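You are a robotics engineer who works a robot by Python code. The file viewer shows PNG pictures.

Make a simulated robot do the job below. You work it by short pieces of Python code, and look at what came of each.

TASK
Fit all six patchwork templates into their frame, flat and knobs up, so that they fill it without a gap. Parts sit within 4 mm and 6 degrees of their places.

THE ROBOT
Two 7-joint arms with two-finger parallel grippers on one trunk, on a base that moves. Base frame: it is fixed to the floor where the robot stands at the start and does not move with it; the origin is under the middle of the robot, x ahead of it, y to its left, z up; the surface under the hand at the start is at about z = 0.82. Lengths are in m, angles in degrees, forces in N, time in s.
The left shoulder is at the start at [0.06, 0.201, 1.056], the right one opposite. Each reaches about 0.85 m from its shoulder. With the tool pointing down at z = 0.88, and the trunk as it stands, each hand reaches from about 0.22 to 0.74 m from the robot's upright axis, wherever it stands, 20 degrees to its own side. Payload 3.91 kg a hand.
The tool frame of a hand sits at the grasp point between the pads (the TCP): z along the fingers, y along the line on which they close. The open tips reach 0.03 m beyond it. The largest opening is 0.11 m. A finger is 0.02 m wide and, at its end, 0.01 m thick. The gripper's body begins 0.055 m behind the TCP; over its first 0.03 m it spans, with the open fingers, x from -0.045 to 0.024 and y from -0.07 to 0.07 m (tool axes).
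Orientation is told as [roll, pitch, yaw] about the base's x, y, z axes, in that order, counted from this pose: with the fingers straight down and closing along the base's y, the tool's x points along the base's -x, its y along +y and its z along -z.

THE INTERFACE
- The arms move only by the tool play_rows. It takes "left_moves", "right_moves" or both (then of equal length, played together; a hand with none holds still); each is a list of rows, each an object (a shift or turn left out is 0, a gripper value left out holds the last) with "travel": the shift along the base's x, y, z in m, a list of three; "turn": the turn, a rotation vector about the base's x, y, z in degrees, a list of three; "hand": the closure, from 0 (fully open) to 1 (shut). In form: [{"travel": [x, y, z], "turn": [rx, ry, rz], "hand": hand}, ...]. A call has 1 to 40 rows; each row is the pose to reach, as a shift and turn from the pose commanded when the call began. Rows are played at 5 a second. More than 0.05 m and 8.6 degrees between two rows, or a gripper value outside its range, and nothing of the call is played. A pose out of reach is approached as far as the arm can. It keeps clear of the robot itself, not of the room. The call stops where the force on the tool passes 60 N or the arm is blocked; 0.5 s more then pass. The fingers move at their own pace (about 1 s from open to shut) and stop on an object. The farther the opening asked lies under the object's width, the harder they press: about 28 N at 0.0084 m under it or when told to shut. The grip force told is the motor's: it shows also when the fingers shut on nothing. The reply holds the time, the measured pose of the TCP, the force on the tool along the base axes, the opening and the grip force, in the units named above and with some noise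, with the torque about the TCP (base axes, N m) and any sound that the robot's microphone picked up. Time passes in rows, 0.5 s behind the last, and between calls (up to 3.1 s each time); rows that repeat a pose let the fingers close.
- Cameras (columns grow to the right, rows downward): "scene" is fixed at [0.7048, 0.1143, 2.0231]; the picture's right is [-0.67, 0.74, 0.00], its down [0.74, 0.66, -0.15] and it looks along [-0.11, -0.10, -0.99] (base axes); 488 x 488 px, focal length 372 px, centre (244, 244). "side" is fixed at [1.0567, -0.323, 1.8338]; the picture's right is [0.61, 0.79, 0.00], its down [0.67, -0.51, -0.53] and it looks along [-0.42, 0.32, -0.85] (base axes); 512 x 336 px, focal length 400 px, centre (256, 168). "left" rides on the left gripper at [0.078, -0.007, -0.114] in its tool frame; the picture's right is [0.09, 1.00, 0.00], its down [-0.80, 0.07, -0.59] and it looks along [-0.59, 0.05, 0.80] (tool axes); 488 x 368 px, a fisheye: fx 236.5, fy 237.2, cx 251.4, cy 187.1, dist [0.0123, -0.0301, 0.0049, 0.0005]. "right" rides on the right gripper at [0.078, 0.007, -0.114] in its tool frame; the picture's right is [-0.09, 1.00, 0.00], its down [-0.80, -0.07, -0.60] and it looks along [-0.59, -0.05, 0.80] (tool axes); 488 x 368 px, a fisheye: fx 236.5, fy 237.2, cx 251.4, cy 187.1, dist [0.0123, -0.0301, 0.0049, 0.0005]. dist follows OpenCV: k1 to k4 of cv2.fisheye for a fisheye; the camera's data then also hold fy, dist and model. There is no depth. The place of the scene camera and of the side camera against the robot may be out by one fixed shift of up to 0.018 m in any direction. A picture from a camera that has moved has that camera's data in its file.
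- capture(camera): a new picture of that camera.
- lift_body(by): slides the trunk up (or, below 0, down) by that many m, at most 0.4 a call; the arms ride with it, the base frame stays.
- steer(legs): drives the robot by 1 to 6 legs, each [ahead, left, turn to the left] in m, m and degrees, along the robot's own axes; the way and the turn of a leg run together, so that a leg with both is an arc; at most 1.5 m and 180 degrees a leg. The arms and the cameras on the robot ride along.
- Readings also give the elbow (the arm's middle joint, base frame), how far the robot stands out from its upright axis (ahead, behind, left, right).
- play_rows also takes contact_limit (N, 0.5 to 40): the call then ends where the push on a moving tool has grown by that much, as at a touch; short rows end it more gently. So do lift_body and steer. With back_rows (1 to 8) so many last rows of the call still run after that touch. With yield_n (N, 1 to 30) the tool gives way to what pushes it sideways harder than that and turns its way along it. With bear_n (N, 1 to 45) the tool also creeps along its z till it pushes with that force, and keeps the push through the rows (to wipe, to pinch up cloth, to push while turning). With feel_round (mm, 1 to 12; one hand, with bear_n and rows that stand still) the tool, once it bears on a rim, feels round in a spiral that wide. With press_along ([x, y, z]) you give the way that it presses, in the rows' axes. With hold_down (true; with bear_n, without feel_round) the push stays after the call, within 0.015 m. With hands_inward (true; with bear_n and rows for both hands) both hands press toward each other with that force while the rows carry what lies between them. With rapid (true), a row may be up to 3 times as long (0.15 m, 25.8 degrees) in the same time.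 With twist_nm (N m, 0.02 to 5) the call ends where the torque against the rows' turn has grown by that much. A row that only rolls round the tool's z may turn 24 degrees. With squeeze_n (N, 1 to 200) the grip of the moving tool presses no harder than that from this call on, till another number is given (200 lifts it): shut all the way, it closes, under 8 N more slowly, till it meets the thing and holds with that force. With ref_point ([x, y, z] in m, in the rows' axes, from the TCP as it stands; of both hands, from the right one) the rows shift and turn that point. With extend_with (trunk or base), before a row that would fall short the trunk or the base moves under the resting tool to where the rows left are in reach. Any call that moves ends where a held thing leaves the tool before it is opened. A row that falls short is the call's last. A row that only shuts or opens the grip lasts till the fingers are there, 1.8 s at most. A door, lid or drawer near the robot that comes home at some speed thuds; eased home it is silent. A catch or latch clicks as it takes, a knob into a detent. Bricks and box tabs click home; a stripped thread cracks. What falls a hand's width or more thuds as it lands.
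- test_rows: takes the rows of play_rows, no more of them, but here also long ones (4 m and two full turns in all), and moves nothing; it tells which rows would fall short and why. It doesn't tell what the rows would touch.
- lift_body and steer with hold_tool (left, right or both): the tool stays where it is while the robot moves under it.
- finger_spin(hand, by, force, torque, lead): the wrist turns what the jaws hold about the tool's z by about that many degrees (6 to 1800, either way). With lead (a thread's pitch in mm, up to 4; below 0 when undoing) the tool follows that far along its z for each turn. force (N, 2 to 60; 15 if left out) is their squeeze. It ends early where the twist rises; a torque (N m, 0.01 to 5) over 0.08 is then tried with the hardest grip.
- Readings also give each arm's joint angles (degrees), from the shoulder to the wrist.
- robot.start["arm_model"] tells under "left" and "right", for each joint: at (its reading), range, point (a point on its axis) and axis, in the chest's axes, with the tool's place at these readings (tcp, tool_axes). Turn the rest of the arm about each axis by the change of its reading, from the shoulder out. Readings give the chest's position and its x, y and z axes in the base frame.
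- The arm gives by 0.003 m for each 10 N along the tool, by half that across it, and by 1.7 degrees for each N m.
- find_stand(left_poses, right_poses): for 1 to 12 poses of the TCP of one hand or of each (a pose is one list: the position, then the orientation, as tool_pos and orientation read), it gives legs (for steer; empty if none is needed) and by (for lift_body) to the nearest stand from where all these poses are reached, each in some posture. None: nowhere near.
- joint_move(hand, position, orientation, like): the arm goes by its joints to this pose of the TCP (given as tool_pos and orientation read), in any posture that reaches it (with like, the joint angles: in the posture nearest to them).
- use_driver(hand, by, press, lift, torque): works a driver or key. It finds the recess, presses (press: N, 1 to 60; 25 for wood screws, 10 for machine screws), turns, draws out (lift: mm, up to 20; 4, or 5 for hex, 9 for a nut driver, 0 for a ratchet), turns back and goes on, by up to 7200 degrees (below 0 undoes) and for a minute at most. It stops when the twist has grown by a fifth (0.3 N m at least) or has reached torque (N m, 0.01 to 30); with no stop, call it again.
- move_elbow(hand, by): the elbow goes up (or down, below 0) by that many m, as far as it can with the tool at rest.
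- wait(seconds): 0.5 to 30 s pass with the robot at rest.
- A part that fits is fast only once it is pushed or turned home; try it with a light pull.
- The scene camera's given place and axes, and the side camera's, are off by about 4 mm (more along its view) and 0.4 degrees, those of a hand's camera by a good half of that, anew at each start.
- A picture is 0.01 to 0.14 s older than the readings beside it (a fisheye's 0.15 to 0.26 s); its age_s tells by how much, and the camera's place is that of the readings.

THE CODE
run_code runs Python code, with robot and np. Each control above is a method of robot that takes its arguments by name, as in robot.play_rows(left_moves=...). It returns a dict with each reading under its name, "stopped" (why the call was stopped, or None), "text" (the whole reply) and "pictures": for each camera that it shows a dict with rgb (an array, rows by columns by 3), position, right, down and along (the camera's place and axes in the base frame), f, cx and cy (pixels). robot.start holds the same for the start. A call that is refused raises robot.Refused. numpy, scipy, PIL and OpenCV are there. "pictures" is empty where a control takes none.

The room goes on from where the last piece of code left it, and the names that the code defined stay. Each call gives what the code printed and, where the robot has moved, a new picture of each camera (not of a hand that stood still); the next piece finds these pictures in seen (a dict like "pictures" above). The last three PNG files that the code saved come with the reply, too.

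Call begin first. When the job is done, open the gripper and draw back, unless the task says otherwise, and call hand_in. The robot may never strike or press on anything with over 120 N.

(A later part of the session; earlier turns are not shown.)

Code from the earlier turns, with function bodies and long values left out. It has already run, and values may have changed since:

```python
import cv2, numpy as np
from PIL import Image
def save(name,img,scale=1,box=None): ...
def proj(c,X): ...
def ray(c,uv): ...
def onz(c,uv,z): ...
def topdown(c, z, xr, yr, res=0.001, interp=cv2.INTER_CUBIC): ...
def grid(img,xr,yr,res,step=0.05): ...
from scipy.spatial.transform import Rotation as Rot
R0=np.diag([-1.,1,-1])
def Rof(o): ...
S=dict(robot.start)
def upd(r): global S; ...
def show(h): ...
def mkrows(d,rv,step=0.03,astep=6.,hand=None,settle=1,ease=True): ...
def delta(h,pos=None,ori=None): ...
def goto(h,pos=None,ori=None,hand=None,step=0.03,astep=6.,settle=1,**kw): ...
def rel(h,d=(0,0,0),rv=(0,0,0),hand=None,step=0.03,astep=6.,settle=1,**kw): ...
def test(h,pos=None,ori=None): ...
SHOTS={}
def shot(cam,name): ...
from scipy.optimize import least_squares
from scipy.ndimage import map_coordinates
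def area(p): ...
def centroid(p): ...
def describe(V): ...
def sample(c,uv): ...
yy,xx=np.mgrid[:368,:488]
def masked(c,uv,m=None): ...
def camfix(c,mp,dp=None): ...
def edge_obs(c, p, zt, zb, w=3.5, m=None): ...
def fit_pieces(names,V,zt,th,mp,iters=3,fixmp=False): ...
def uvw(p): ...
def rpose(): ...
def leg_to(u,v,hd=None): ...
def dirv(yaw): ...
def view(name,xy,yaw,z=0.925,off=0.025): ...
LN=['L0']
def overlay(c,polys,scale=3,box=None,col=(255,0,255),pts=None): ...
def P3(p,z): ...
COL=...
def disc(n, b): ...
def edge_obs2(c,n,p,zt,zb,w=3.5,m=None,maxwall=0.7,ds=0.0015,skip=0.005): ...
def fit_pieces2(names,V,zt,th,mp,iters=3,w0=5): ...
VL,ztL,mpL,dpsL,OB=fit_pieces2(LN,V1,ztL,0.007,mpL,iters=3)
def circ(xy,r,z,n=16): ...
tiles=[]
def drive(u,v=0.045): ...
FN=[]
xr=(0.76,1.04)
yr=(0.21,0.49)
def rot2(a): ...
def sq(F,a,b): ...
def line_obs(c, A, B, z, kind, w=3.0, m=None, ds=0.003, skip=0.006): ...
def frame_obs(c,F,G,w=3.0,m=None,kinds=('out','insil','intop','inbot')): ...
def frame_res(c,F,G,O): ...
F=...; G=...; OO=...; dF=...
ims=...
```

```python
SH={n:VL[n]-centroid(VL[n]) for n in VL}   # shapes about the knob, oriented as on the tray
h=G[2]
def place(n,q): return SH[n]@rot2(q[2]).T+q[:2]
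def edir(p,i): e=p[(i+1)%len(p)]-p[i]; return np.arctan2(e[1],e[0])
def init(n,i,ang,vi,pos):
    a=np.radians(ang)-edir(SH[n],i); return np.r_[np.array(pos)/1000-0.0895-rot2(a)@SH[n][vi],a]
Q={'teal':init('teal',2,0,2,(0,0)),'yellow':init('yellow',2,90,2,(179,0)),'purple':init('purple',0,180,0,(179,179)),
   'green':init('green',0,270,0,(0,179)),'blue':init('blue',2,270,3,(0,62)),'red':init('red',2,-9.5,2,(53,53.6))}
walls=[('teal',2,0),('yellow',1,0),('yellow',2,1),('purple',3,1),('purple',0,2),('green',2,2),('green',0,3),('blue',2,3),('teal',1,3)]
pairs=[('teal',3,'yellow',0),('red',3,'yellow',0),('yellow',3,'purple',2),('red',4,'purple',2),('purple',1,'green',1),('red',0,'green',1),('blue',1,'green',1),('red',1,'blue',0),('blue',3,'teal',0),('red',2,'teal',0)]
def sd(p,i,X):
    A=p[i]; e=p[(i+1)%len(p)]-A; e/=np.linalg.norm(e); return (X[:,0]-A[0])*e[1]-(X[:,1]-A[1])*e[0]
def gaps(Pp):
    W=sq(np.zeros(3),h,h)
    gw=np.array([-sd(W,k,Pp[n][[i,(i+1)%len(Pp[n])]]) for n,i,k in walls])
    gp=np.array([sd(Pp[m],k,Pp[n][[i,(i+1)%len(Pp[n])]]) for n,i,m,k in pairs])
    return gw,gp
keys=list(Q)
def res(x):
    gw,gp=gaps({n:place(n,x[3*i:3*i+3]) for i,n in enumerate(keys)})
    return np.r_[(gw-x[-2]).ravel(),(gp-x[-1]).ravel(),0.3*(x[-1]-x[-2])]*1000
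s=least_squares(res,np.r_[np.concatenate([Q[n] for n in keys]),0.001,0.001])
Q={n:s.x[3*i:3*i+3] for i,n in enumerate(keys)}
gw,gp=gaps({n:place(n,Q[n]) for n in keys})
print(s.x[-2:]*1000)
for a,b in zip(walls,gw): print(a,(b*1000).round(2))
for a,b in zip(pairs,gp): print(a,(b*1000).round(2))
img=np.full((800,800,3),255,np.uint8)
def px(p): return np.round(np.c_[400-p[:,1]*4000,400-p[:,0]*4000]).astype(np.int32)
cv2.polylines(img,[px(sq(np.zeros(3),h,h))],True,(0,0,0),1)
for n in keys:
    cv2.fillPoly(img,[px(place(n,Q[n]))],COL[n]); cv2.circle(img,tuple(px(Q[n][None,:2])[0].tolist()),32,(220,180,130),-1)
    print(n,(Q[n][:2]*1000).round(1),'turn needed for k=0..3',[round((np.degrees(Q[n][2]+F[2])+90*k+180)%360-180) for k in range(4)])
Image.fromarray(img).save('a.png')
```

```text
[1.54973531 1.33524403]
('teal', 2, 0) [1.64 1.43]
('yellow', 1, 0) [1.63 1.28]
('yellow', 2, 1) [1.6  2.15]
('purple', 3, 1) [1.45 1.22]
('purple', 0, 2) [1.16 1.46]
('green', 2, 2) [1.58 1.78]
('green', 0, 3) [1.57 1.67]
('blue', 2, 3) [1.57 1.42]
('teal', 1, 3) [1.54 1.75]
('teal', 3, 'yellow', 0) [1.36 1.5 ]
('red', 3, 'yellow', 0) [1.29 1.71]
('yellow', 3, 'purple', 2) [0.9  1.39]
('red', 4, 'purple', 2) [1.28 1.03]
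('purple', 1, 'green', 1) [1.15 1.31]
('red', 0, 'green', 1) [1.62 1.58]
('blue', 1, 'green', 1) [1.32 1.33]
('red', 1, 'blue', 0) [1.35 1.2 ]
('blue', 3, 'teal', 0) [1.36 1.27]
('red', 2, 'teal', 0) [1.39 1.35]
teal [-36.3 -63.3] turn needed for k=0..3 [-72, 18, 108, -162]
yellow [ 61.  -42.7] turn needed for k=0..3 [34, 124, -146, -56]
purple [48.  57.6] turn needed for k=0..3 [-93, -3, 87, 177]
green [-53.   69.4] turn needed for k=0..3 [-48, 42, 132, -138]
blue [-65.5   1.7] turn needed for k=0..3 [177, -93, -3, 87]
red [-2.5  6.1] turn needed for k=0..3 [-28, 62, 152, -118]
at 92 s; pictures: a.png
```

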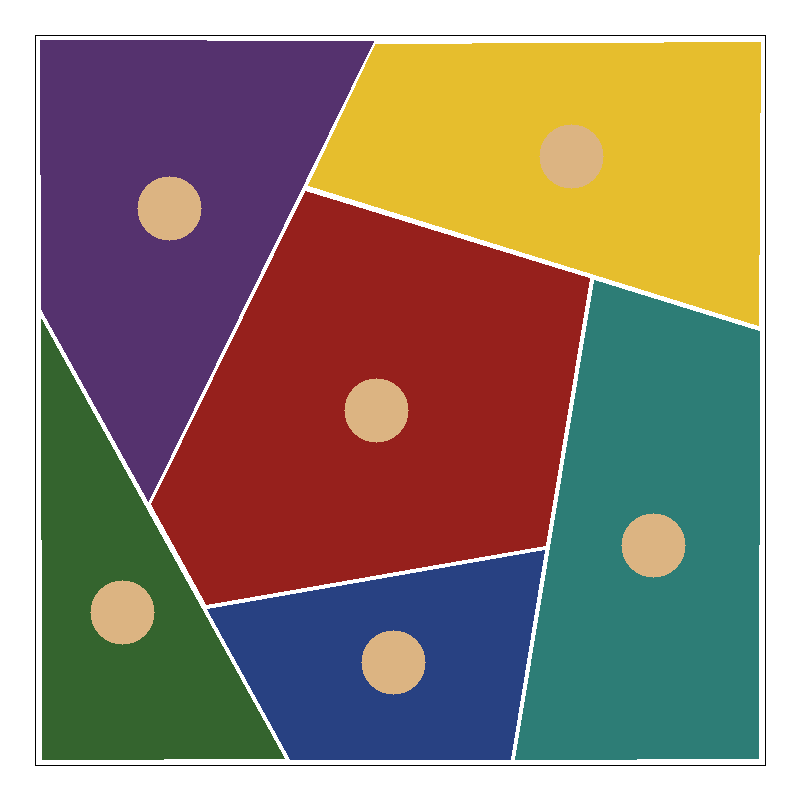

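```python
from scipy.special import ndtr
TH=0.0072
def mkT(R,t): T=np.eye(4); T[:3,:3]=R; T[:3,3]=t; return T
def Tz(x,y,z,a): return mkT(Rot.from_euler('z',a).as_matrix(),[x,y,z])
def camT(c):
    R=np.stack([c['right'],c['down'],c['along']],1); U,_,Vt=np.linalg.svd(R); return mkT(U@Vt,c['position'])
def withT(c,T):
    c=dict(c); c['position']=T[:3,3].copy(); c['right'],c['down'],c['along']=T[:3,:3].T; return c
def cam_in(c,T): return withT(c,np.linalg.inv(T)@camT(c))
def toolT(Sd=None):
    Sd=Sd or S; return mkT(Rof(Sd['left_orientation']),Sd['left_tool_pos'])
Ts=[np.linalg.inv(toolT(SHOTS[n]['S']))@camT(SHOTS[n]) for n in LN+FN]
TCn=mkT(Rot.from_matrix([T[:3,:3] for T in Ts]).mean().as_matrix(),np.mean([T[:3,3] for T in Ts],0))
print('cam in tool',TCn.round(4)); print('scatter mm',np.std([T[:3,3] for T in Ts],0)*1000, np.std([Rot.from_matrix(TCn[:3,:3].T@T[:3,:3]).as_rotvec(degrees=True) for T in Ts],0))
ctool=camfix(withT(SHOTS['F1'],TCn),mpL); TC=camT(ctool)
def finger_mask(op,grow=3):
    m=np.zeros((368,488),np.uint8)
    cv2.fillPoly(m,[np.array([(0,250),(74,225),(92,194),(156,204),(340,214),(395,216),(418,240),(488,260),(488,368),(0,368)])],1)
    f=np.zeros_like(m)
    for sg in(-1,1):
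        pts=[(x,sg*(op/2+y),z) for z,wx,ty in[(0.031,0.009,0.008),(0.0,0.011,0.016),(-0.055,0.013,0.022)] for x in(-wx,wx) for y in(-0.001,ty)]
        cv2.fillConvexPoly(f,cv2.convexHull(np.round(proj(ctool,np.array(pts))).astype(np.int32)),1)
    m|=cv2.dilate(f,np.ones((2*grow+1,)*2,np.uint8))
    m[np.hypot(xx-251,yy-187)>245]=1; m[:3]=1; m[:,:3]=1; m[:,-3:]=1
    return m
def knob_mask(cp):
    m=np.zeros((368,488),np.uint8)
    pts=np.r_[circ((0,0),0.008,0),circ((0,0),0.0095,0.021)]
    cv2.fillConvexPoly(m,cv2.convexHull(np.round(proj(cp,pts)).astype(np.int32)),1); return m
def wall_obs(c,n,p,m,w=2.5,ds=0.002,skip=0.006,minwall=0.7):
    out=[]; im=c['rgb'].astype(np.float32); t0s=np.arange(-w,w+.01,0.1)
    for i in range(len(p)):
        A,B=p[i],p[(i+1)%len(p)]; L=np.linalg.norm(B-A); e=(B-A)/L; nn=np.array([e[1],-e[0]])
        s=np.arange(skip,L-skip,ds); X=P3(A+s[:,None]*e,0)
        u0=proj(c,X); tg=proj(c,X+np.r_[e*1e-3,0])-u0; tg/=np.linalg.norm(tg,axis=1)[:,None]
        nv=np.c_[tg[:,1],-tg[:,0]]; nv*=np.sign(((proj(c,X+np.r_[nn*1e-3,0])-u0)*nv).sum(1))[:,None]
        wall=((proj(c,X+[0,0,-TH])-u0)*nv).sum(1)
        for k in np.where(wall>minwall)[0]:
            t=np.arange(-w-1.5,w+1.5+wall[k],0.5); uv=u0[k]+t[:,None]*nv[k]
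            if masked(c,uv,m).any(): continue
            col=np.stack([map_coordinates(im[...,q],[uv[:,1],uv[:,0]],order=1,mode='nearest') for q in range(3)],-1)
            b=col[-2:].mean(0)+1e-3; D=col@disc(n,b)
            if D[:2].mean()<15: continue
            p1=ndtr((t[None]-t0s[:,None])/0.75); p2=ndtr((t[None]-t0s[:,None]-wall[k])/0.75)
            best=(1e18,)
            for lam in(0.05,0.2,0.35,0.5,0.7,0.9):
                M=1-p1+lam*(p1-p2); a=(M@D)/(M*M).sum(1); r=((D[None]-a[:,None]*M)**2).mean(1); j=np.argmin(r)
                if r[j]<best[0]: best=(r[j],j,a[j],lam)
            if best[1] in(0,len(t0s)-1) or np.sqrt(best[0])>0.09*best[2]: continue
            out.append((i,True,u0[k]+nv[k]*t0s[best[1]]))
    return out
def expT(d): return mkT(Rot.from_rotvec(d[3:]).as_matrix(),d[:3])
def fit_piece(c,n,T,sig=(5e-3,5e-3,1e-5,1e-5,1e-5,0.1),m=None,ws=(6,3.5,3),verbose=True,wallw=0.5):
    if m is None: m=finger_mask(c['S']['left_opening'])
    p=SH[n]; d=np.zeros(6); sig=np.array(sig)
    for w in ws:
        cp=cam_in(c,T@expT(d)); mm=m|knob_mask(cp)
        ob=edge_obs2(cp,n,p,0,-TH,w=w,m=mm)+wall_obs(cp,n,p,mm,w=w-1)
        if len(ob)<8: print('too few',n,len(ob)); return T,ob
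        ei=np.array([o[0] for o in ob]); fb=np.array([o[1] for o in ob]); uv=np.array([o[2] for o in ob]); nobs=len(ob)
        A=p[ei]; e=np.roll(p,-1,0)[ei]-A; e/=np.linalg.norm(e,axis=1)[:,None]; wt=np.where(fb,wallw,1)
        def r0(d):
            cp=cam_in(c,T@expT(d)); X=onz(cp,uv,0); dist=np.linalg.norm(X-cp['position'],axis=1)
            return ((X[:,0]-A[:,0])*e[:,1]-(X[:,1]-A[:,1])*e[:,0])/(dist/236)
        def rho(z):
            o=np.stack([2*(np.sqrt(1+z)-1),(1+z)**-.5,-.5*(1+z)**-1.5]); o[0,nobs:]=z[nobs:]; o[1,nobs:]=1; o[2,nobs:]=0; return o
        d=least_squares(lambda d:np.r_[r0(d)*wt/0.3,3*d/sig],d,loss=rho,x_scale=np.minimum(sig,1e-3)).x
    r=r0(d)
    if verbose: print(' fit',n,'d mm',(d[:3]*1000).round(2),'deg',np.degrees(d[3:]).round(2),'edges',[(i,int((ei==i).sum()),'w' if fb[ei==i].mean()>.5 else '',round(float(np.median(r[ei==i])),2)) for i in range(len(p)) if (ei==i).any()])
    return T@expT(d),ob
def W3(T,p,z=0): return P3(p,z)@T[:3,:3].T+T[:3,3]
def lshot(name='tmp'): return camfix(shot('left',name),mpL)
def closure(op): return 1-op/0.11
TP={n:Tz(*centroid(VL[n]),ztL,0) for n in VL}
goto('left',[0.80,0.27,0.96],[0,0,-60],hand=closure(0.04))
drive(0.33)
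goto('left',np.r_[TP['green'][:2,3],0.905],[0,0,-60],settle=4); show('left')
c=lshot(); T,ob=fit_piece(c,'green',TP['green'])
m=finger_mask(S['left_opening']); cc=dict(c); cc['rgb']=c['rgb'].copy(); cc['rgb'][(m>0)&(cv2.erode(m,np.ones((3,3),np.uint8))==0)]=(255,255,0)
Image.fromarray(overlay(cc,[W3(T,SH['green'])],4,(100,20,400,240),pts=[o[2] for o in ob])).save('a.png')
```

```text
cam in tool [[ 8.810e-02 -8.006e-01 -5.927e-01  7.800e-02]
 [ 9.961e-01  7.060e-02  5.270e-02 -6.500e-03]
 [-4.000e-04 -5.950e-01  8.037e-01 -1.143e-01]
 [ 0.000e+00  0.000e+00  0.000e+00  1.000e+00]]
scatter mm [0.94919294 0.65914344 1.03285379] [0.08369153 0.10166064 0.06754673]
drive None [   0.1582    0.2993 -109.9   ] [0.335 0.047]
left pos [0.4423, -0.1677, 0.9032] ori [0.2, 0.2, -59.7] F [-0.2, 0.5, -0.5] M [-0.01, 0.0, -0.01] open 0.0406 gf 0.1 q [7.4, 19.9, -32.5, 111.4, -8.5, 39.8, 18.9] stop None t 99.6
too few green 6
at 100 s; pictures: scene, right, left, side, a.png
```

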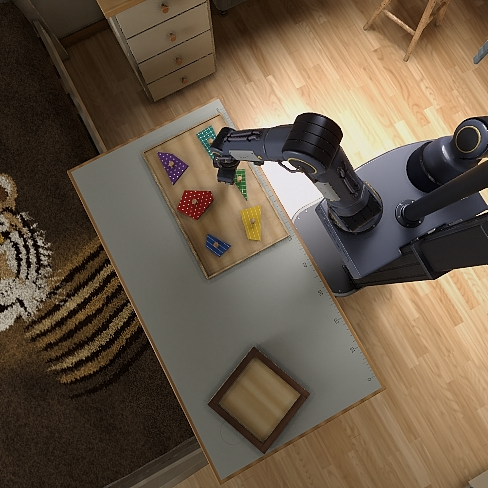

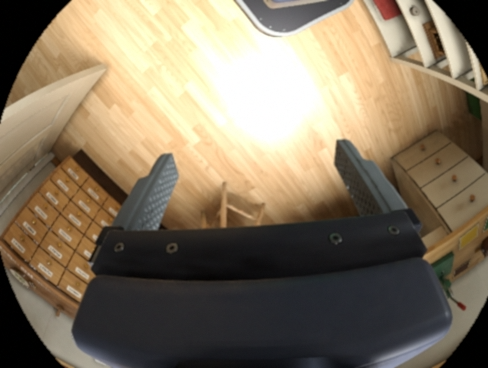

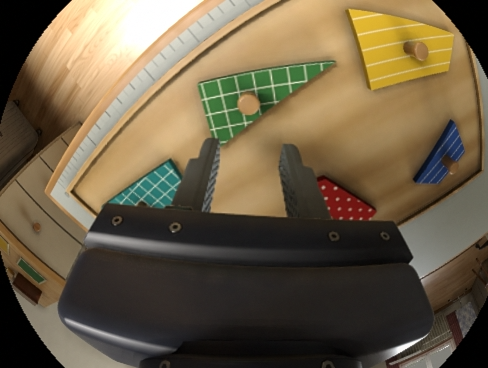

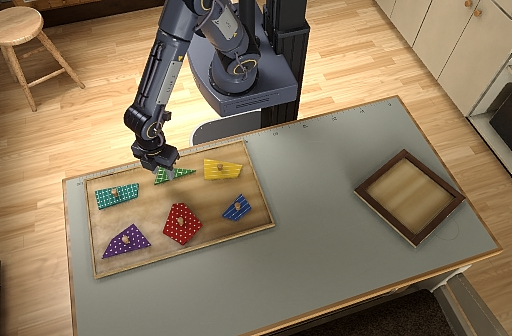

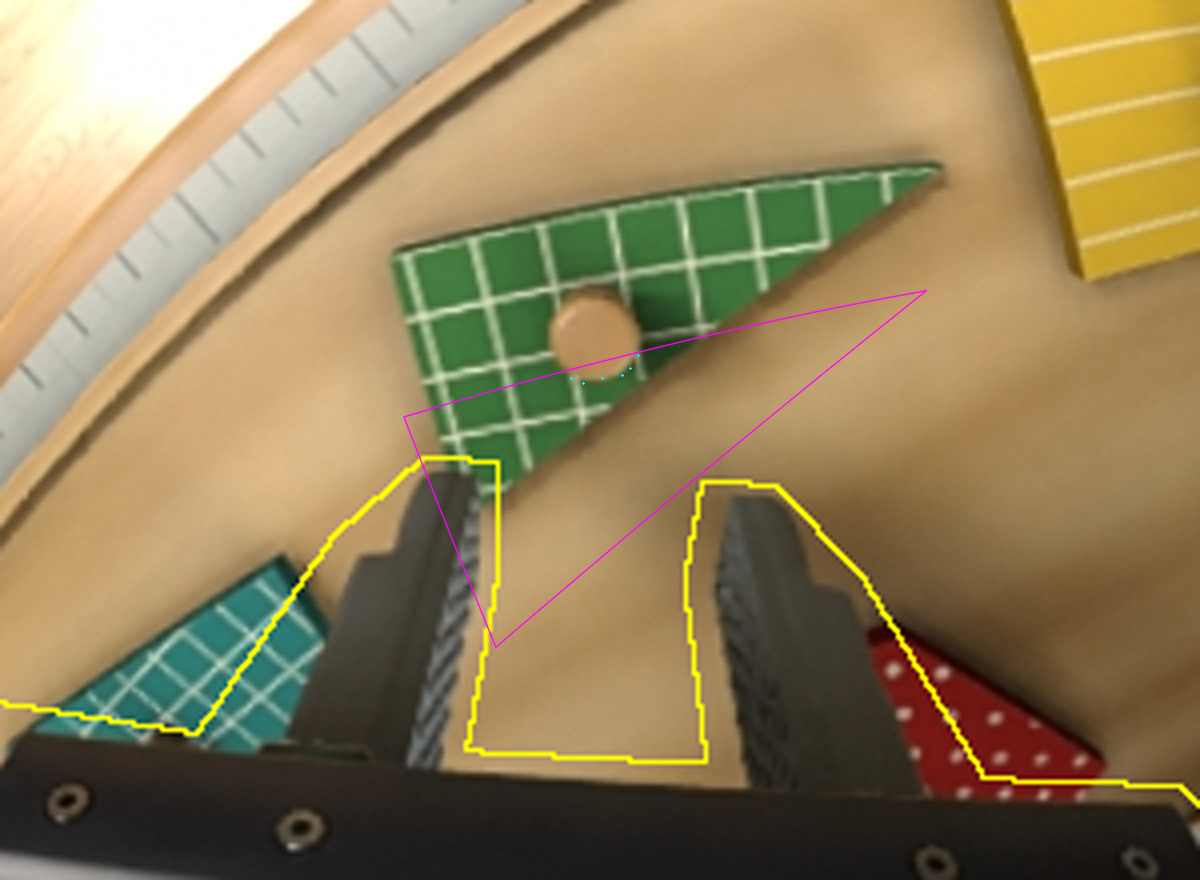

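```python
print(c['position'],(toolT()@TC)[:3,3],c['age_s'],TP['green'][:3,3],T[:3,3])
xr=(0.3,0.7); yr=(-0.45,0.08)
def drawtd(img,polys,xr,yr,res,col=(255,0,255)):
    img=img.copy()
    for p in polys: cv2.polylines(img,[np.round(np.c_[(yr[1]-p[:,1])/res,(xr[1]-p[:,0])/res]*16).astype(np.int32)],True,col,1,cv2.LINE_AA,4)
    return img
Image.fromarray(grid(drawtd(topdown(c,ztL,xr,yr,0.0005),VL.values(),xr,yr,0.0005),xr,yr,0.0005)).save('a.png')
s2=shot('scene','scene2')
Image.fromarray(np.hstack([cv2.resize(x['rgb'][110:290,130:300],None,fx=4,fy=4,interpolation=cv2.INTER_CUBIC) for x in (SHOTS['scene1'],s2)])).save('b.png')
print(S['chest position'],S['robot x, y, heading'],SHOTS['L0']['S']['chest position'],SHOTS['L0']['S']['robot x, y, heading'])
```

```text
[ 0.39940694 -0.10416209  1.01780177] [ 0.39862574 -0.10440651  1.01804244] 0.229 [ 0.44467256 -0.16921971  0.8347093 ] [ 0.44467256 -0.16921971  0.8347093 ]
[0.1587, 0.3004, 1.0557] [0.1582, 0.2994, -109.9] [0.1529, 0.2965, 1.0564] [0.15, 0.2968, -110.1]
at 100 s; pictures: a.png, b.png
```

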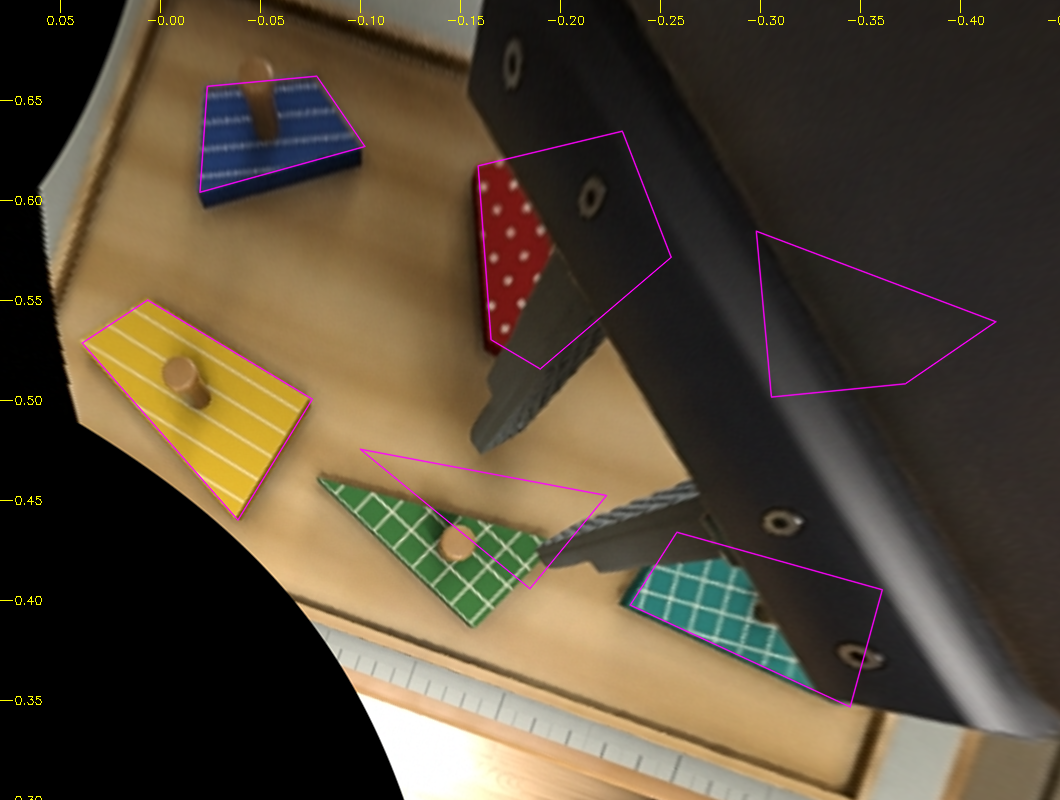

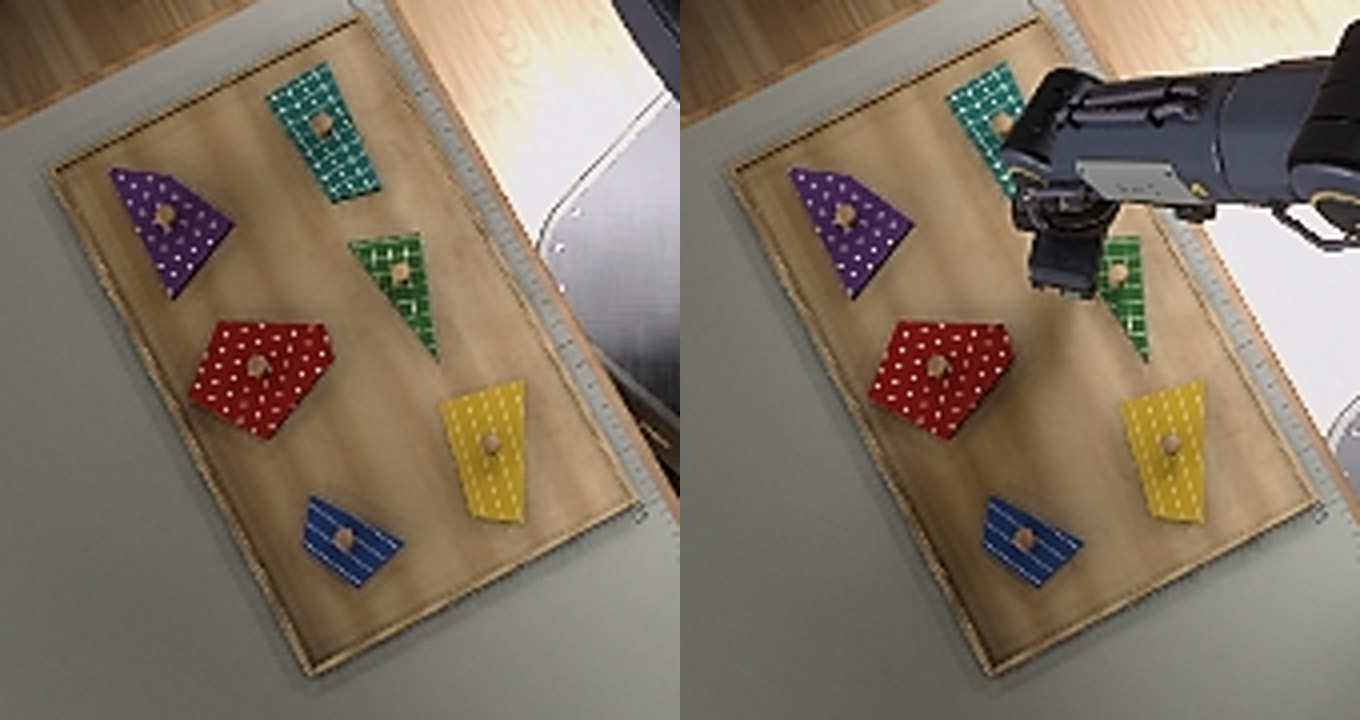

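```python
LOG=[]
def upd(r):
    for k,v in r.items():
        if k not in('pictures',): S[k]=v
    LOG.append(r['text'])
    for ln in r['text'].split('\n'):
        if any(w in ln.lower() for w in('sound','heard','thud','click','microphone')): print('SOUND:',ln)
    return r
print([k for k in S])
def colmask(n,img):
    hsv=cv2.cvtColor(img,cv2.COLOR_RGB2HSV).astype(int); H,Sa,Va=hsv[...,0]*2,hsv[...,1],hsv[...,2]
    rng={'green':(85,150,60),'teal':(155,195,70),'blue':(205,240,80),'purple':(250,300,70),'yellow':(40,58,165)}
    if n=='red': m=((H<10)|(H>345))&(Sa>160)
    else: m=(H>rng[n][0])&(H<rng[n][1])&(Sa>rng[n][2])
    return (m&(Va>35)).astype(np.uint8)
def coarse(c,n,T,rad=0.06,arange=30,m=None):
    res=0.001; x,y,z=T[:3,3]; R=rad+0.08; xr=(x-R,x+R); yr=(y-R,y+R)
    td=topdown(c,z,xr,yr,res,cv2.INTER_LINEAR)
    if m is None: m=finger_mask(c['S']['left_opening'])
    cm=dict(c); cm['rgb']=(1-m).astype(np.uint8); vis=topdown(cm,z,xr,yr,res,cv2.INTER_NEAREST)
    k=cv2.morphologyEx(colmask(n,td),cv2.MORPH_CLOSE,np.ones((5,5),np.uint8)).astype(np.float32)
    sc=(2*k-1)*vis; a0=np.arctan2(T[1,0],T[0,0]); best=(-1e9,)
    for a in a0+np.radians(np.arange(-arange,arange+.1,1.5)):
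        p=SH[n]@rot2(a).T; t=np.zeros((161,161),np.uint8)
        cv2.fillPoly(t,[np.round(np.c_[80-p[:,1]/res,80-p[:,0]/res]*16).astype(np.int32)],1,8,4); cv2.circle(t,(80,80),9,0,-1)
        r=cv2.matchTemplate(sc,t.astype(np.float32),cv2.TM_CCORR); j=np.unravel_index(np.argmax(r),r.shape)
        if r[j]>best[0]: best=(r[j],xr[1]-(j[0]+80)*res,yr[1]-(j[1]+80)*res,a,t.sum())
    print(' coarse',n,'score',round(best[0]/best[4],2),'shift mm',round((best[1]-x)*1000,1),round((best[2]-y)*1000,1),'deg',round(np.degrees(best[3]-a0),1))
    return Tz(best[1],best[2],z,best[3])
T=coarse(c,'green',TP['green']); T,ob=fit_piece(c,'green',T); TP['green']=T
fit_piece(c,'green',T,sig=(5e-3,5e-3,5e-3,0.1,0.1,0.1))
fit_piece(c,'yellow',TP['yellow']); fit_piece(c,'blue',TP['blue'])
print(T[:3,3])
Image.fromarray(overlay(c,[W3(T,SH['green'])],6,(180,40,360,170),pts=[o[2] for o in ob])).save('a.png')
```

```text
['stopped', 'text', 'clock', 'left_tool_pos', 'left_orientation', 'left_force', 'left_moment', 'left_opening', 'left_grasp_force', 'left_joint angles', 'left_elbow', 'right_tool_pos', 'right_orientation', 'right_force', 'right_moment', 'right_opening', 'right_grasp_force', 'right_joint angles', 'right_elbow', 'trunk travel left (down, up)', 'robot x, y, heading', 'stands out', 'chest position', 'chest axes', 'pictures', 'arm_model', 'left_mean force', 'right_mean force', "right joints allow a turn about the tool's z of", 'taken', "left joints allow a turn about the tool's z of"]
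 coarse green score 0.75 shift mm -20.0 23.0 deg -4.5
 fit green d mm [ 0.8   1.69 -0.  ] deg [0.   0.   0.27] edges [(0, 26, '', 0.02), (1, 68, '', 0.0), (2, 49, 'w', -0.01)]
 fit green d mm [-0.   -0.08 -0.16] deg [-0.01 -0.39  0.02] edges [(0, 26, '', 0.03), (1, 68, '', 0.02), (2, 49, 'w', -0.03)]
 fit yellow d mm [ 0.5   0.58 -0.  ] deg [-0.    0.   -1.82] edges [(0, 37, '', -0.08), (1, 23, 'w', -0.53), (2, 32, '', -0.09), (3, 10, '', -0.62)]
 fit blue d mm [-1.3   0.84  0.  ] deg [-0.    0.    0.57] edges [(0, 37, 'w', -0.22), (1, 20, '', 0.3), (2, 14, '', -0.76), (3, 29, '', 0.34)]
[ 0.4256061  -0.14459534  0.83470927]
at 100 s; pictures: a.png
```

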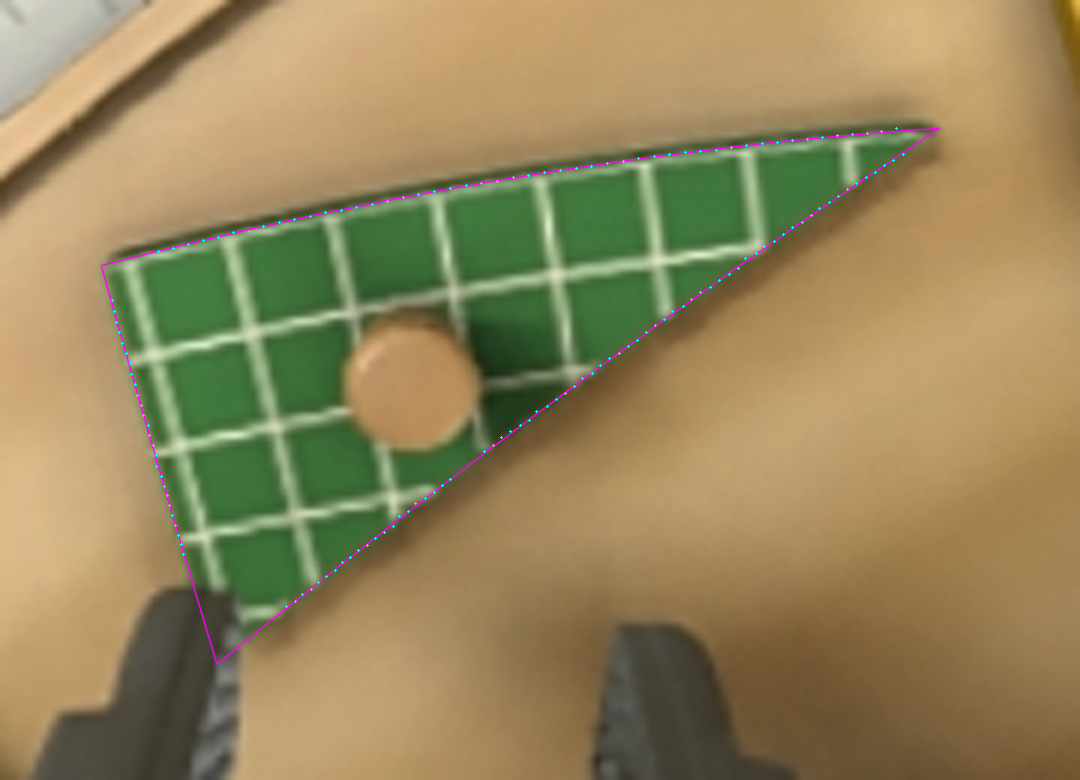

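```python
def tool_from_cam(c): return camT(c)@np.linalg.inv(TC)
def nudge(Tcur,pos=None,yaw=None,settle=4,level=True,**kw):
    # shift from the pose Tcur (as measured through the camera's data) to pos / yaw
    d=np.zeros(3) if pos is None else np.array(pos)-Tcur[:3,3]
    rv=np.zeros(3) if yaw is None else Rot.from_matrix(Rof([0,0,yaw])@Tcur[:3,:3].T).as_rotvec(degrees=True)
    return rel('left',d,rv,settle=settle,**kw)
def rep(Tt,T):
    r=np.linalg.inv(Tt)@T; print(' piece in tool mm',(r[:3,3]*1000).round(2),'tool',Tt[:3,3].round(4),Rot.from_matrix(Tt[:3,:3]@R0).as_euler('xyz',degrees=True).round(2))
def approach(n,yaw):
    c=lshot(); T=coarse(c,n,TP[n]); T,ob=fit_piece(c,n,T); TP[n]=T
    nudge(tool_from_cam(c),np.r_[T[:2,3],0.897],yaw)
    c=lshot(); T=coarse(c,n,T); T,ob=fit_piece(c,n,T); TP[n]=T; Tt=tool_from_cam(c); rep(Tt,T)
    if np.linalg.norm(T[:2,3]-Tt[:2,3])>0.005: print('piece is not under the tool'); return c,T,ob
    nudge(Tt,np.r_[T[:2,3],ztL+0.036],yaw,step=0.006,contact_limit=4)
    upd(robot.wait(seconds=0.5))
    c=lshot(); T,ob=fit_piece(c,n,T); TP[n]=T; Tt=tool_from_cam(c); rep(Tt,T); show('left')
    return c,T,ob
c,T,ob=approach('green',-60)
Image.fromarray(overlay(c,[W3(T,SH['green'])],4,(100,20,400,240),pts=[o[2] for o in ob])).save('a.png')
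```

```text
coarse green score 0.76 shift mm -1.0 -1.0 deg 0.0
 fit green d mm [0.92 1.08 0.  ] deg [-0.   -0.   -0.03] edges [(0, 26, '', 0.01), (1, 68, '', 0.0), (2, 49, 'w', -0.02)]
 coarse green score 0.64 shift mm -0.0 -1.0 deg 0.0
 fit green d mm [ 0.69 -0.17 -0.  ] deg [0.   0.   0.01] edges [(0, 6, '', -0.15), (1, 60, '', -0.04), (2, 49, 'w', -0.14)]
 piece in tool mm [ 0.37 -0.37 62.88] tool [ 0.4268 -0.1455  0.8976] [ -0.17  -0.37 -59.83]
 fit green d mm [-1.57  0.79 -0.  ] deg [-0.    0.   -0.04] edges [(0, 2, '', -0.78), (1, 44, '', -0.05), (2, 49, 'w', -0.07)]
 piece in tool mm [ 1.08 -0.24 35.9 ] tool [ 0.4257 -0.1458  0.8706] [ -0.16   0.29 -60.3 ]
left pos [0.4261, -0.1465, 0.8716] ori [-0.2, 0.4, -60.3] F [-1.1, -0.6, 0.2] M [0.03, -0.04, 0.06] open 0.0406 gf 0.1 q [8.1, 22.2, -31.7, 117.6, -8.3, 31.5, 19.7] stop None t 103.6
at 104 s; pictures: scene, left, side, a.png
```

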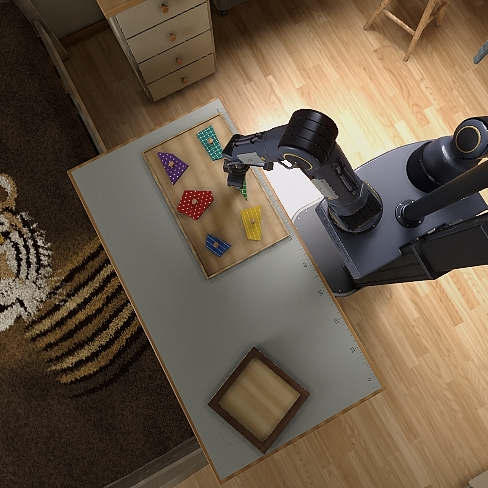

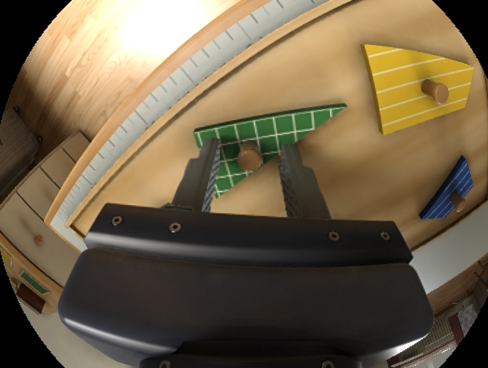

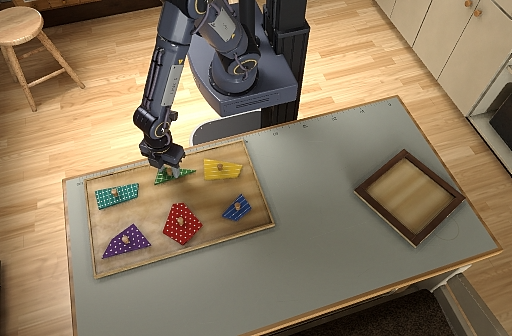

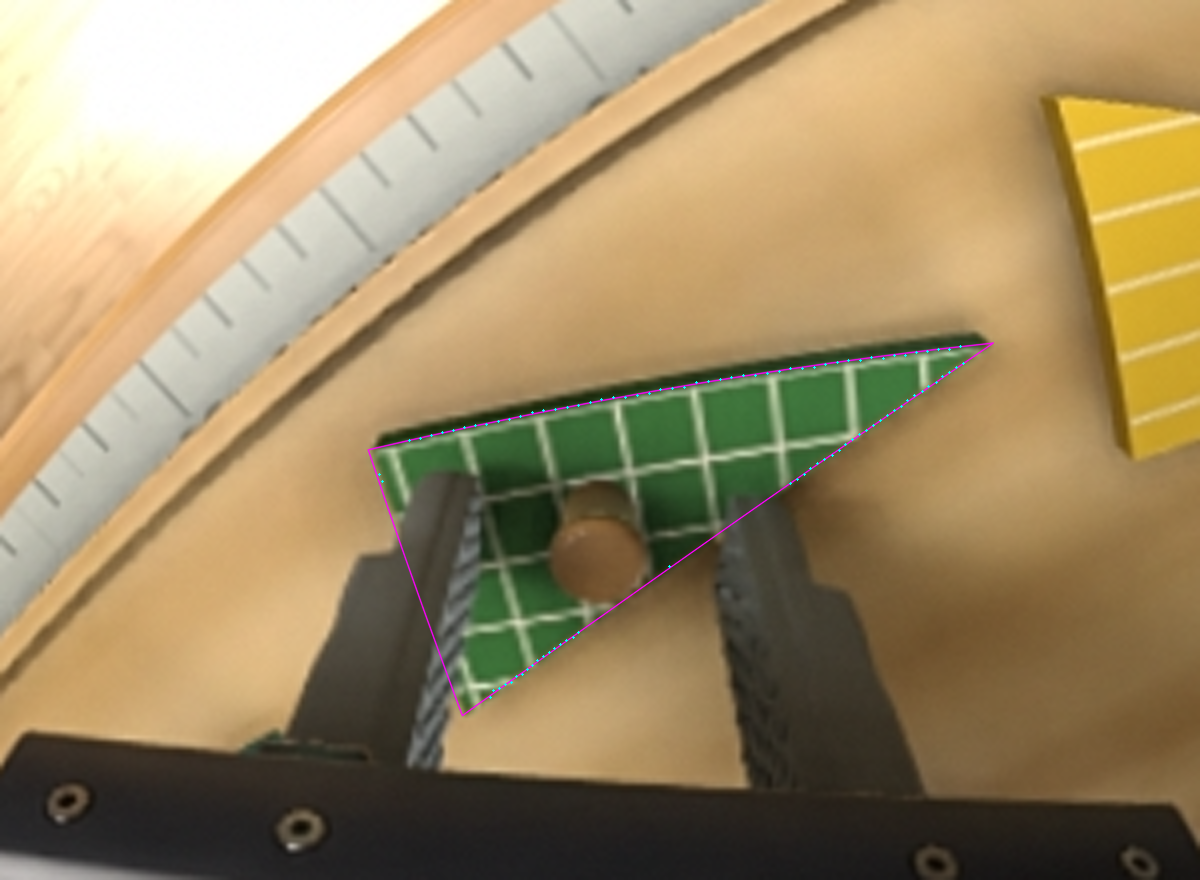

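```python
def grasp(n,c,T):
    Tt=tool_from_cam(c)
    nudge(Tt,np.r_[T[:2,3],ztL+0.034],None,settle=1,contact_limit=4)
    r=upd(robot.play_rows(left_moves=[{'hand':1.0}]*4,squeeze_n=20)); show('left')
    c1=lshot(n+'_grip'); T1,ob1=fit_piece(c1,n,T); rep(tool_from_cam(c1),T1)
    H=np.linalg.inv(camT(c1))@T1
    rel('left',(0,0,0.012),step=0.004,settle=0); rel('left',(0,0,0.05),step=0.015,settle=4); show('left')
    c2=lshot(n+'_lift'); T2,ob2=fit_piece(c2,n,camT(c2)@H,sig=(2e-3,2e-3,1e-3,0.03,0.03,0.05)); rep(tool_from_cam(c2),T2)
    print(' tilt',Rot.from_matrix(T2[:3,:3]).as_euler('xyz',degrees=True).round(2))
    Image.fromarray(np.vstack([overlay(c1,[W3(T1,SH[n])],4,(110,60,400,215),pts=[o[2] for o in ob1]),overlay(c2,[W3(T2,SH[n])],4,(110,60,400,215),pts=[o[2] for o in ob2])])).save('a.png')
    return H,np.linalg.inv(camT(c2))@T2
H1,H2=grasp('green',c,T)
```

```text
left pos [0.426, -0.1448, 0.8694] ori [0.0, -0.1, -60.3] F [-0.5, -0.8, 1.4] M [-0.02, -0.03, -0.01] open 0.0146 gf 18.3 q [7.8, 22.4, -31.9, 118.0, -8.5, 30.9, 20.1] stop None t 106.3
 fit green d mm [ 0.17 -0.94 -0.  ] deg [-0.    0.   -0.04] edges [(0, 10, '', -0.05), (1, 33, '', -0.02), (2, 49, 'w', -0.04)]
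 piece in tool mm [-0.82  0.2  34.91] tool [ 0.4243 -0.1453  0.8696] [ 4.000e-02  1.400e-01 -6.035e+01]
left pos [0.4241, -0.1458, 0.9312] ori [0.0, 0.0, -60.3] F [0.0, -0.7, 0.2] M [0.01, 0.02, -0.01] open 0.0146 gf 18.1 q [0.7, 12.6, -34.4, 116.1, -13.9, 43.0, 25.3] stop None t 109.9
 fit green d mm [-0.32  0.62  0.53] deg [-0.35 -0.65 -0.22] edges [(0, 10, '', 0.06), (1, 33, '', 0.05), (2, 49, 'w', 0.22)]
 piece in tool mm [-0.12  0.27 34.39] tool [ 0.4237 -0.1457  0.9318] [-3.000e-02  1.000e-01 -6.024e+01]
 tilt [-0.41 -0.62 -4.43]
at 110 s; pictures: scene, left, side, a.png
```

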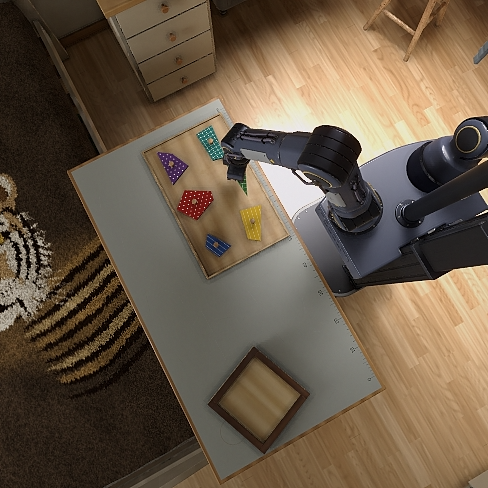

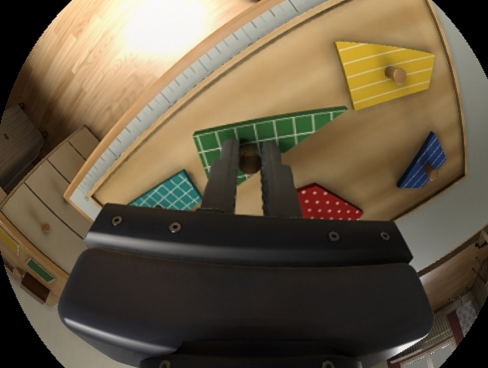

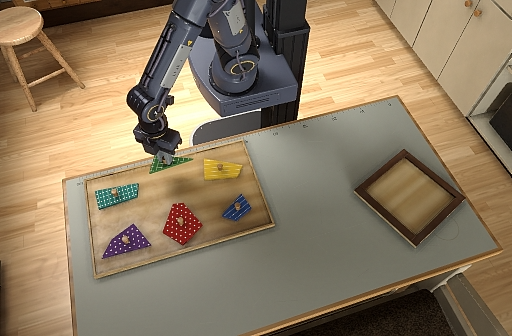

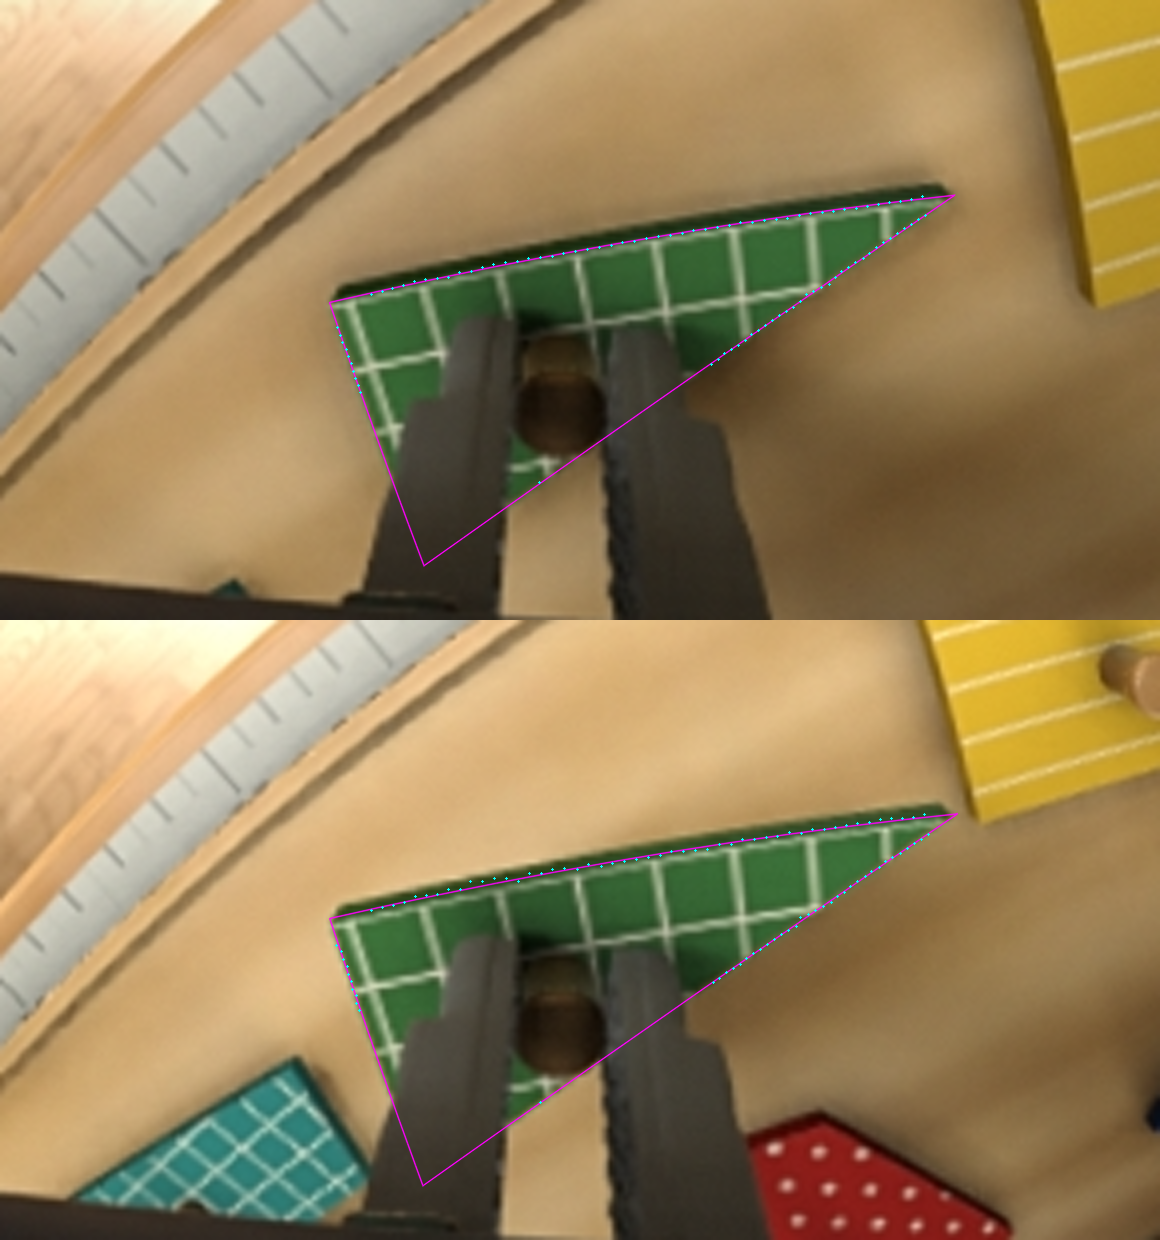

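```python
KROT=1
BIAS={'teal':(-1,-1),'yellow':(1,-1),'purple':(1,1),'green':(-1,1),'blue':(-1,0),'red':(0,0)}
def target(n,Fp,z,bias=0.0005):
    q=Q[n]; b=np.array(BIAS[n])*bias
    return Tz(Fp[0],Fp[1],z,Fp[2]+KROT*np.pi/2)@Tz(q[0]+b[0],q[1]+b[1],0,q[2])
def mshot(name='tmp',k=4):
    cs=[shot('left',name) for i in range(k)]; Ts=[camT(x) for x in cs]
    T=mkT(Rot.from_matrix([t[:3,:3] for t in Ts]).mean().as_matrix(),np.mean([t[:3,3] for t in Ts],0))
    c=withT(cs[-1],T); c['rgb']=np.round(np.mean([x['rgb'] for x in cs],0)).astype(np.uint8); c['sd']=np.std([t[:3,3] for t in Ts],0)
    SHOTS[name]=c
    return camfix(c,mpL)
def prism_mask(c,T,n,grow=2):
    m=np.zeros((368,488),np.uint8); p=SH[n]
    p=np.concatenate([np.linspace(p[i],p[(i+1)%len(p)],6) for i in range(len(p))])
    cv2.fillConvexPoly(m,cv2.convexHull(np.round(proj(c,np.r_[W3(T,p),W3(T,p,-TH)])).astype(np.int32)),1)
    m|=knob_mask(cam_in(c,T))
    return cv2.dilate(m,np.ones((2*grow+1,)*2,np.uint8))
PLACED={}
def fit_frame(c,F0,m,ws=(6,3.5,3),kinds=('out','insil','intop'),verbose=True,sz=0.0006):
    x=np.r_[F0,0,0,0]
    def cc(x):
        return camfix(c,np.zeros(6),np.r_[0,0,x[3],x[4],x[5],0])
    for w in ws:
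        O=frame_obs(cc(x),x[:3],G,w,m,kinds); nobs=sum(len(o[2]) for o in O)
        def rho(z):
            o=np.stack([2*(np.sqrt(1+z)-1),(1+z)**-.5,-.5*(1+z)**-1.5]); o[0,nobs:]=z[nobs:]; o[1,nobs:]=1; o[2,nobs:]=0; return o
        wt=np.concatenate([np.full(len(o[2]),1 if o[0]=='out' else 0.6) for o in O])
        x=least_squares(lambda x:np.r_[np.concatenate(frame_res(cc(x),x[:3],G,O))*wt/0.3,3*(x-np.r_[F0,0,0,0])/[0.005,0.005,0.03,sz,0.0012,0.0012]],x,loss=rho,x_scale=1e-3).x
    R=frame_res(cc(x),x[:3],G,O)
    if verbose: print(' frame d mm',((x[:2]-F0[:2])*1000).round(2),'deg',np.degrees(x[2]-F0[2]).round(2),'cam dz',round(x[3]*1000,2),np.degrees(x[4:]).round(2),[(o[0],o[1],len(r),round(float(np.median(r)),2)) for o,r in zip(O,R)])
    return x[:3],cc(x),O
def look(n,H,name='tmp',bias=0.0005,img='a.png'):
    c=mshot(name); T=camT(c)@H
    m=finger_mask(S['left_opening'])|prism_mask(c,T,n)
    for k,Tk in PLACED.items(): m|=knob_mask(cam_in(c,Tk))
    Fp,c,O=fit_frame(c,F,m); T=camT(c)@H
    fit_piece(c,n,T,ws=(3.5,3))
    Tg=target(n,Fp,G[5]+TH,bias); a=Rot.from_matrix(Tg[:3,:3]@T[:3,:3].T).as_rotvec(degrees=True); d=Tg[:3,3]-T[:3,3]
    print(' to go mm',(d*1000).round(2),'deg',a.round(2),'bottom over rim mm',round((T[2,3]-TH-G[4])*1000,1))
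    if img:
        polys=[W3(T,SH[n]),P3(sq(Fp,G[0],G[1]),G[4]),P3(sq(Fp,G[2],G[3]),G[4])]
        Image.fromarray(overlay(c,polys,3,(10,0,480,230),pts=[u for o in O for u in o[2]])).save(img)
    return d,a,T,Fp,c
def carry(n,H,via_yaw=None):
    Tg=target(n,F,G[4]+TH+0.025); Tt=Tg@np.linalg.inv(H)@np.linalg.inv(TC)
    o=Rot.from_matrix(Tt[:3,:3]@R0).as_euler('xyz',degrees=True); print('target tool',Tt[:3,3].round(4),o.round(2))
    goto('left',[0.66,0.0,0.95],[0,0,o[2]],step=0.025)
    drive(0.62)
    t=test('left',np.r_[Tt[:2,3],0.95],o); print(t)
    if 'every row' not in t: return
    goto('left',np.r_[Tt[:2,3],0.95],o,step=0.025)
    goto('left',Tt[:3,3],o,step=0.01,settle=4); show('left')
H=H1
carry('green',H)
d,a,T,Fp,c=look('green',H); print(c['sd'])
```

```text
target tool [0.8264 0.2998 0.9041] [  0.04   0.14 -13.71]
drive None [   0.2538    0.5689 -109.6   ] [0.621 0.045]
every row is in reach
left pos [0.8245, 0.2993, 0.9051] ori [0.1, 0.2, -14.0] F [-0.5, -0.1, 0.2] M [0.01, -0.01, 0.01] open 0.0146 gf 18.1 q [53.0, 22.7, -48.7, 96.7, 25.2, 49.8, -13.8] stop None t 119.4
 frame d mm [ 0.49 -1.32] deg -0.14 cam dz -0.17 [-0.01  0.01] [('out', 2, 55, 0.08), ('intop', 2, 45, -0.36), ('insil', 3, 27, -0.0)]
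 fit green d mm [-0.27  0.02  0.  ] deg [-0.  -0.  -0.1] edges [(0, 10, '', 0.1), (1, 33, '', 0.11), (2, 46, 'w', 0.1)]
 to go mm [  0.43   0.93 -32.31] deg [ 0.02 -0.07  0.11] bottom over rim mm 25.2
[0. 0. 0.]
at 119 s; pictures: scene, right, left, side, a.png
```

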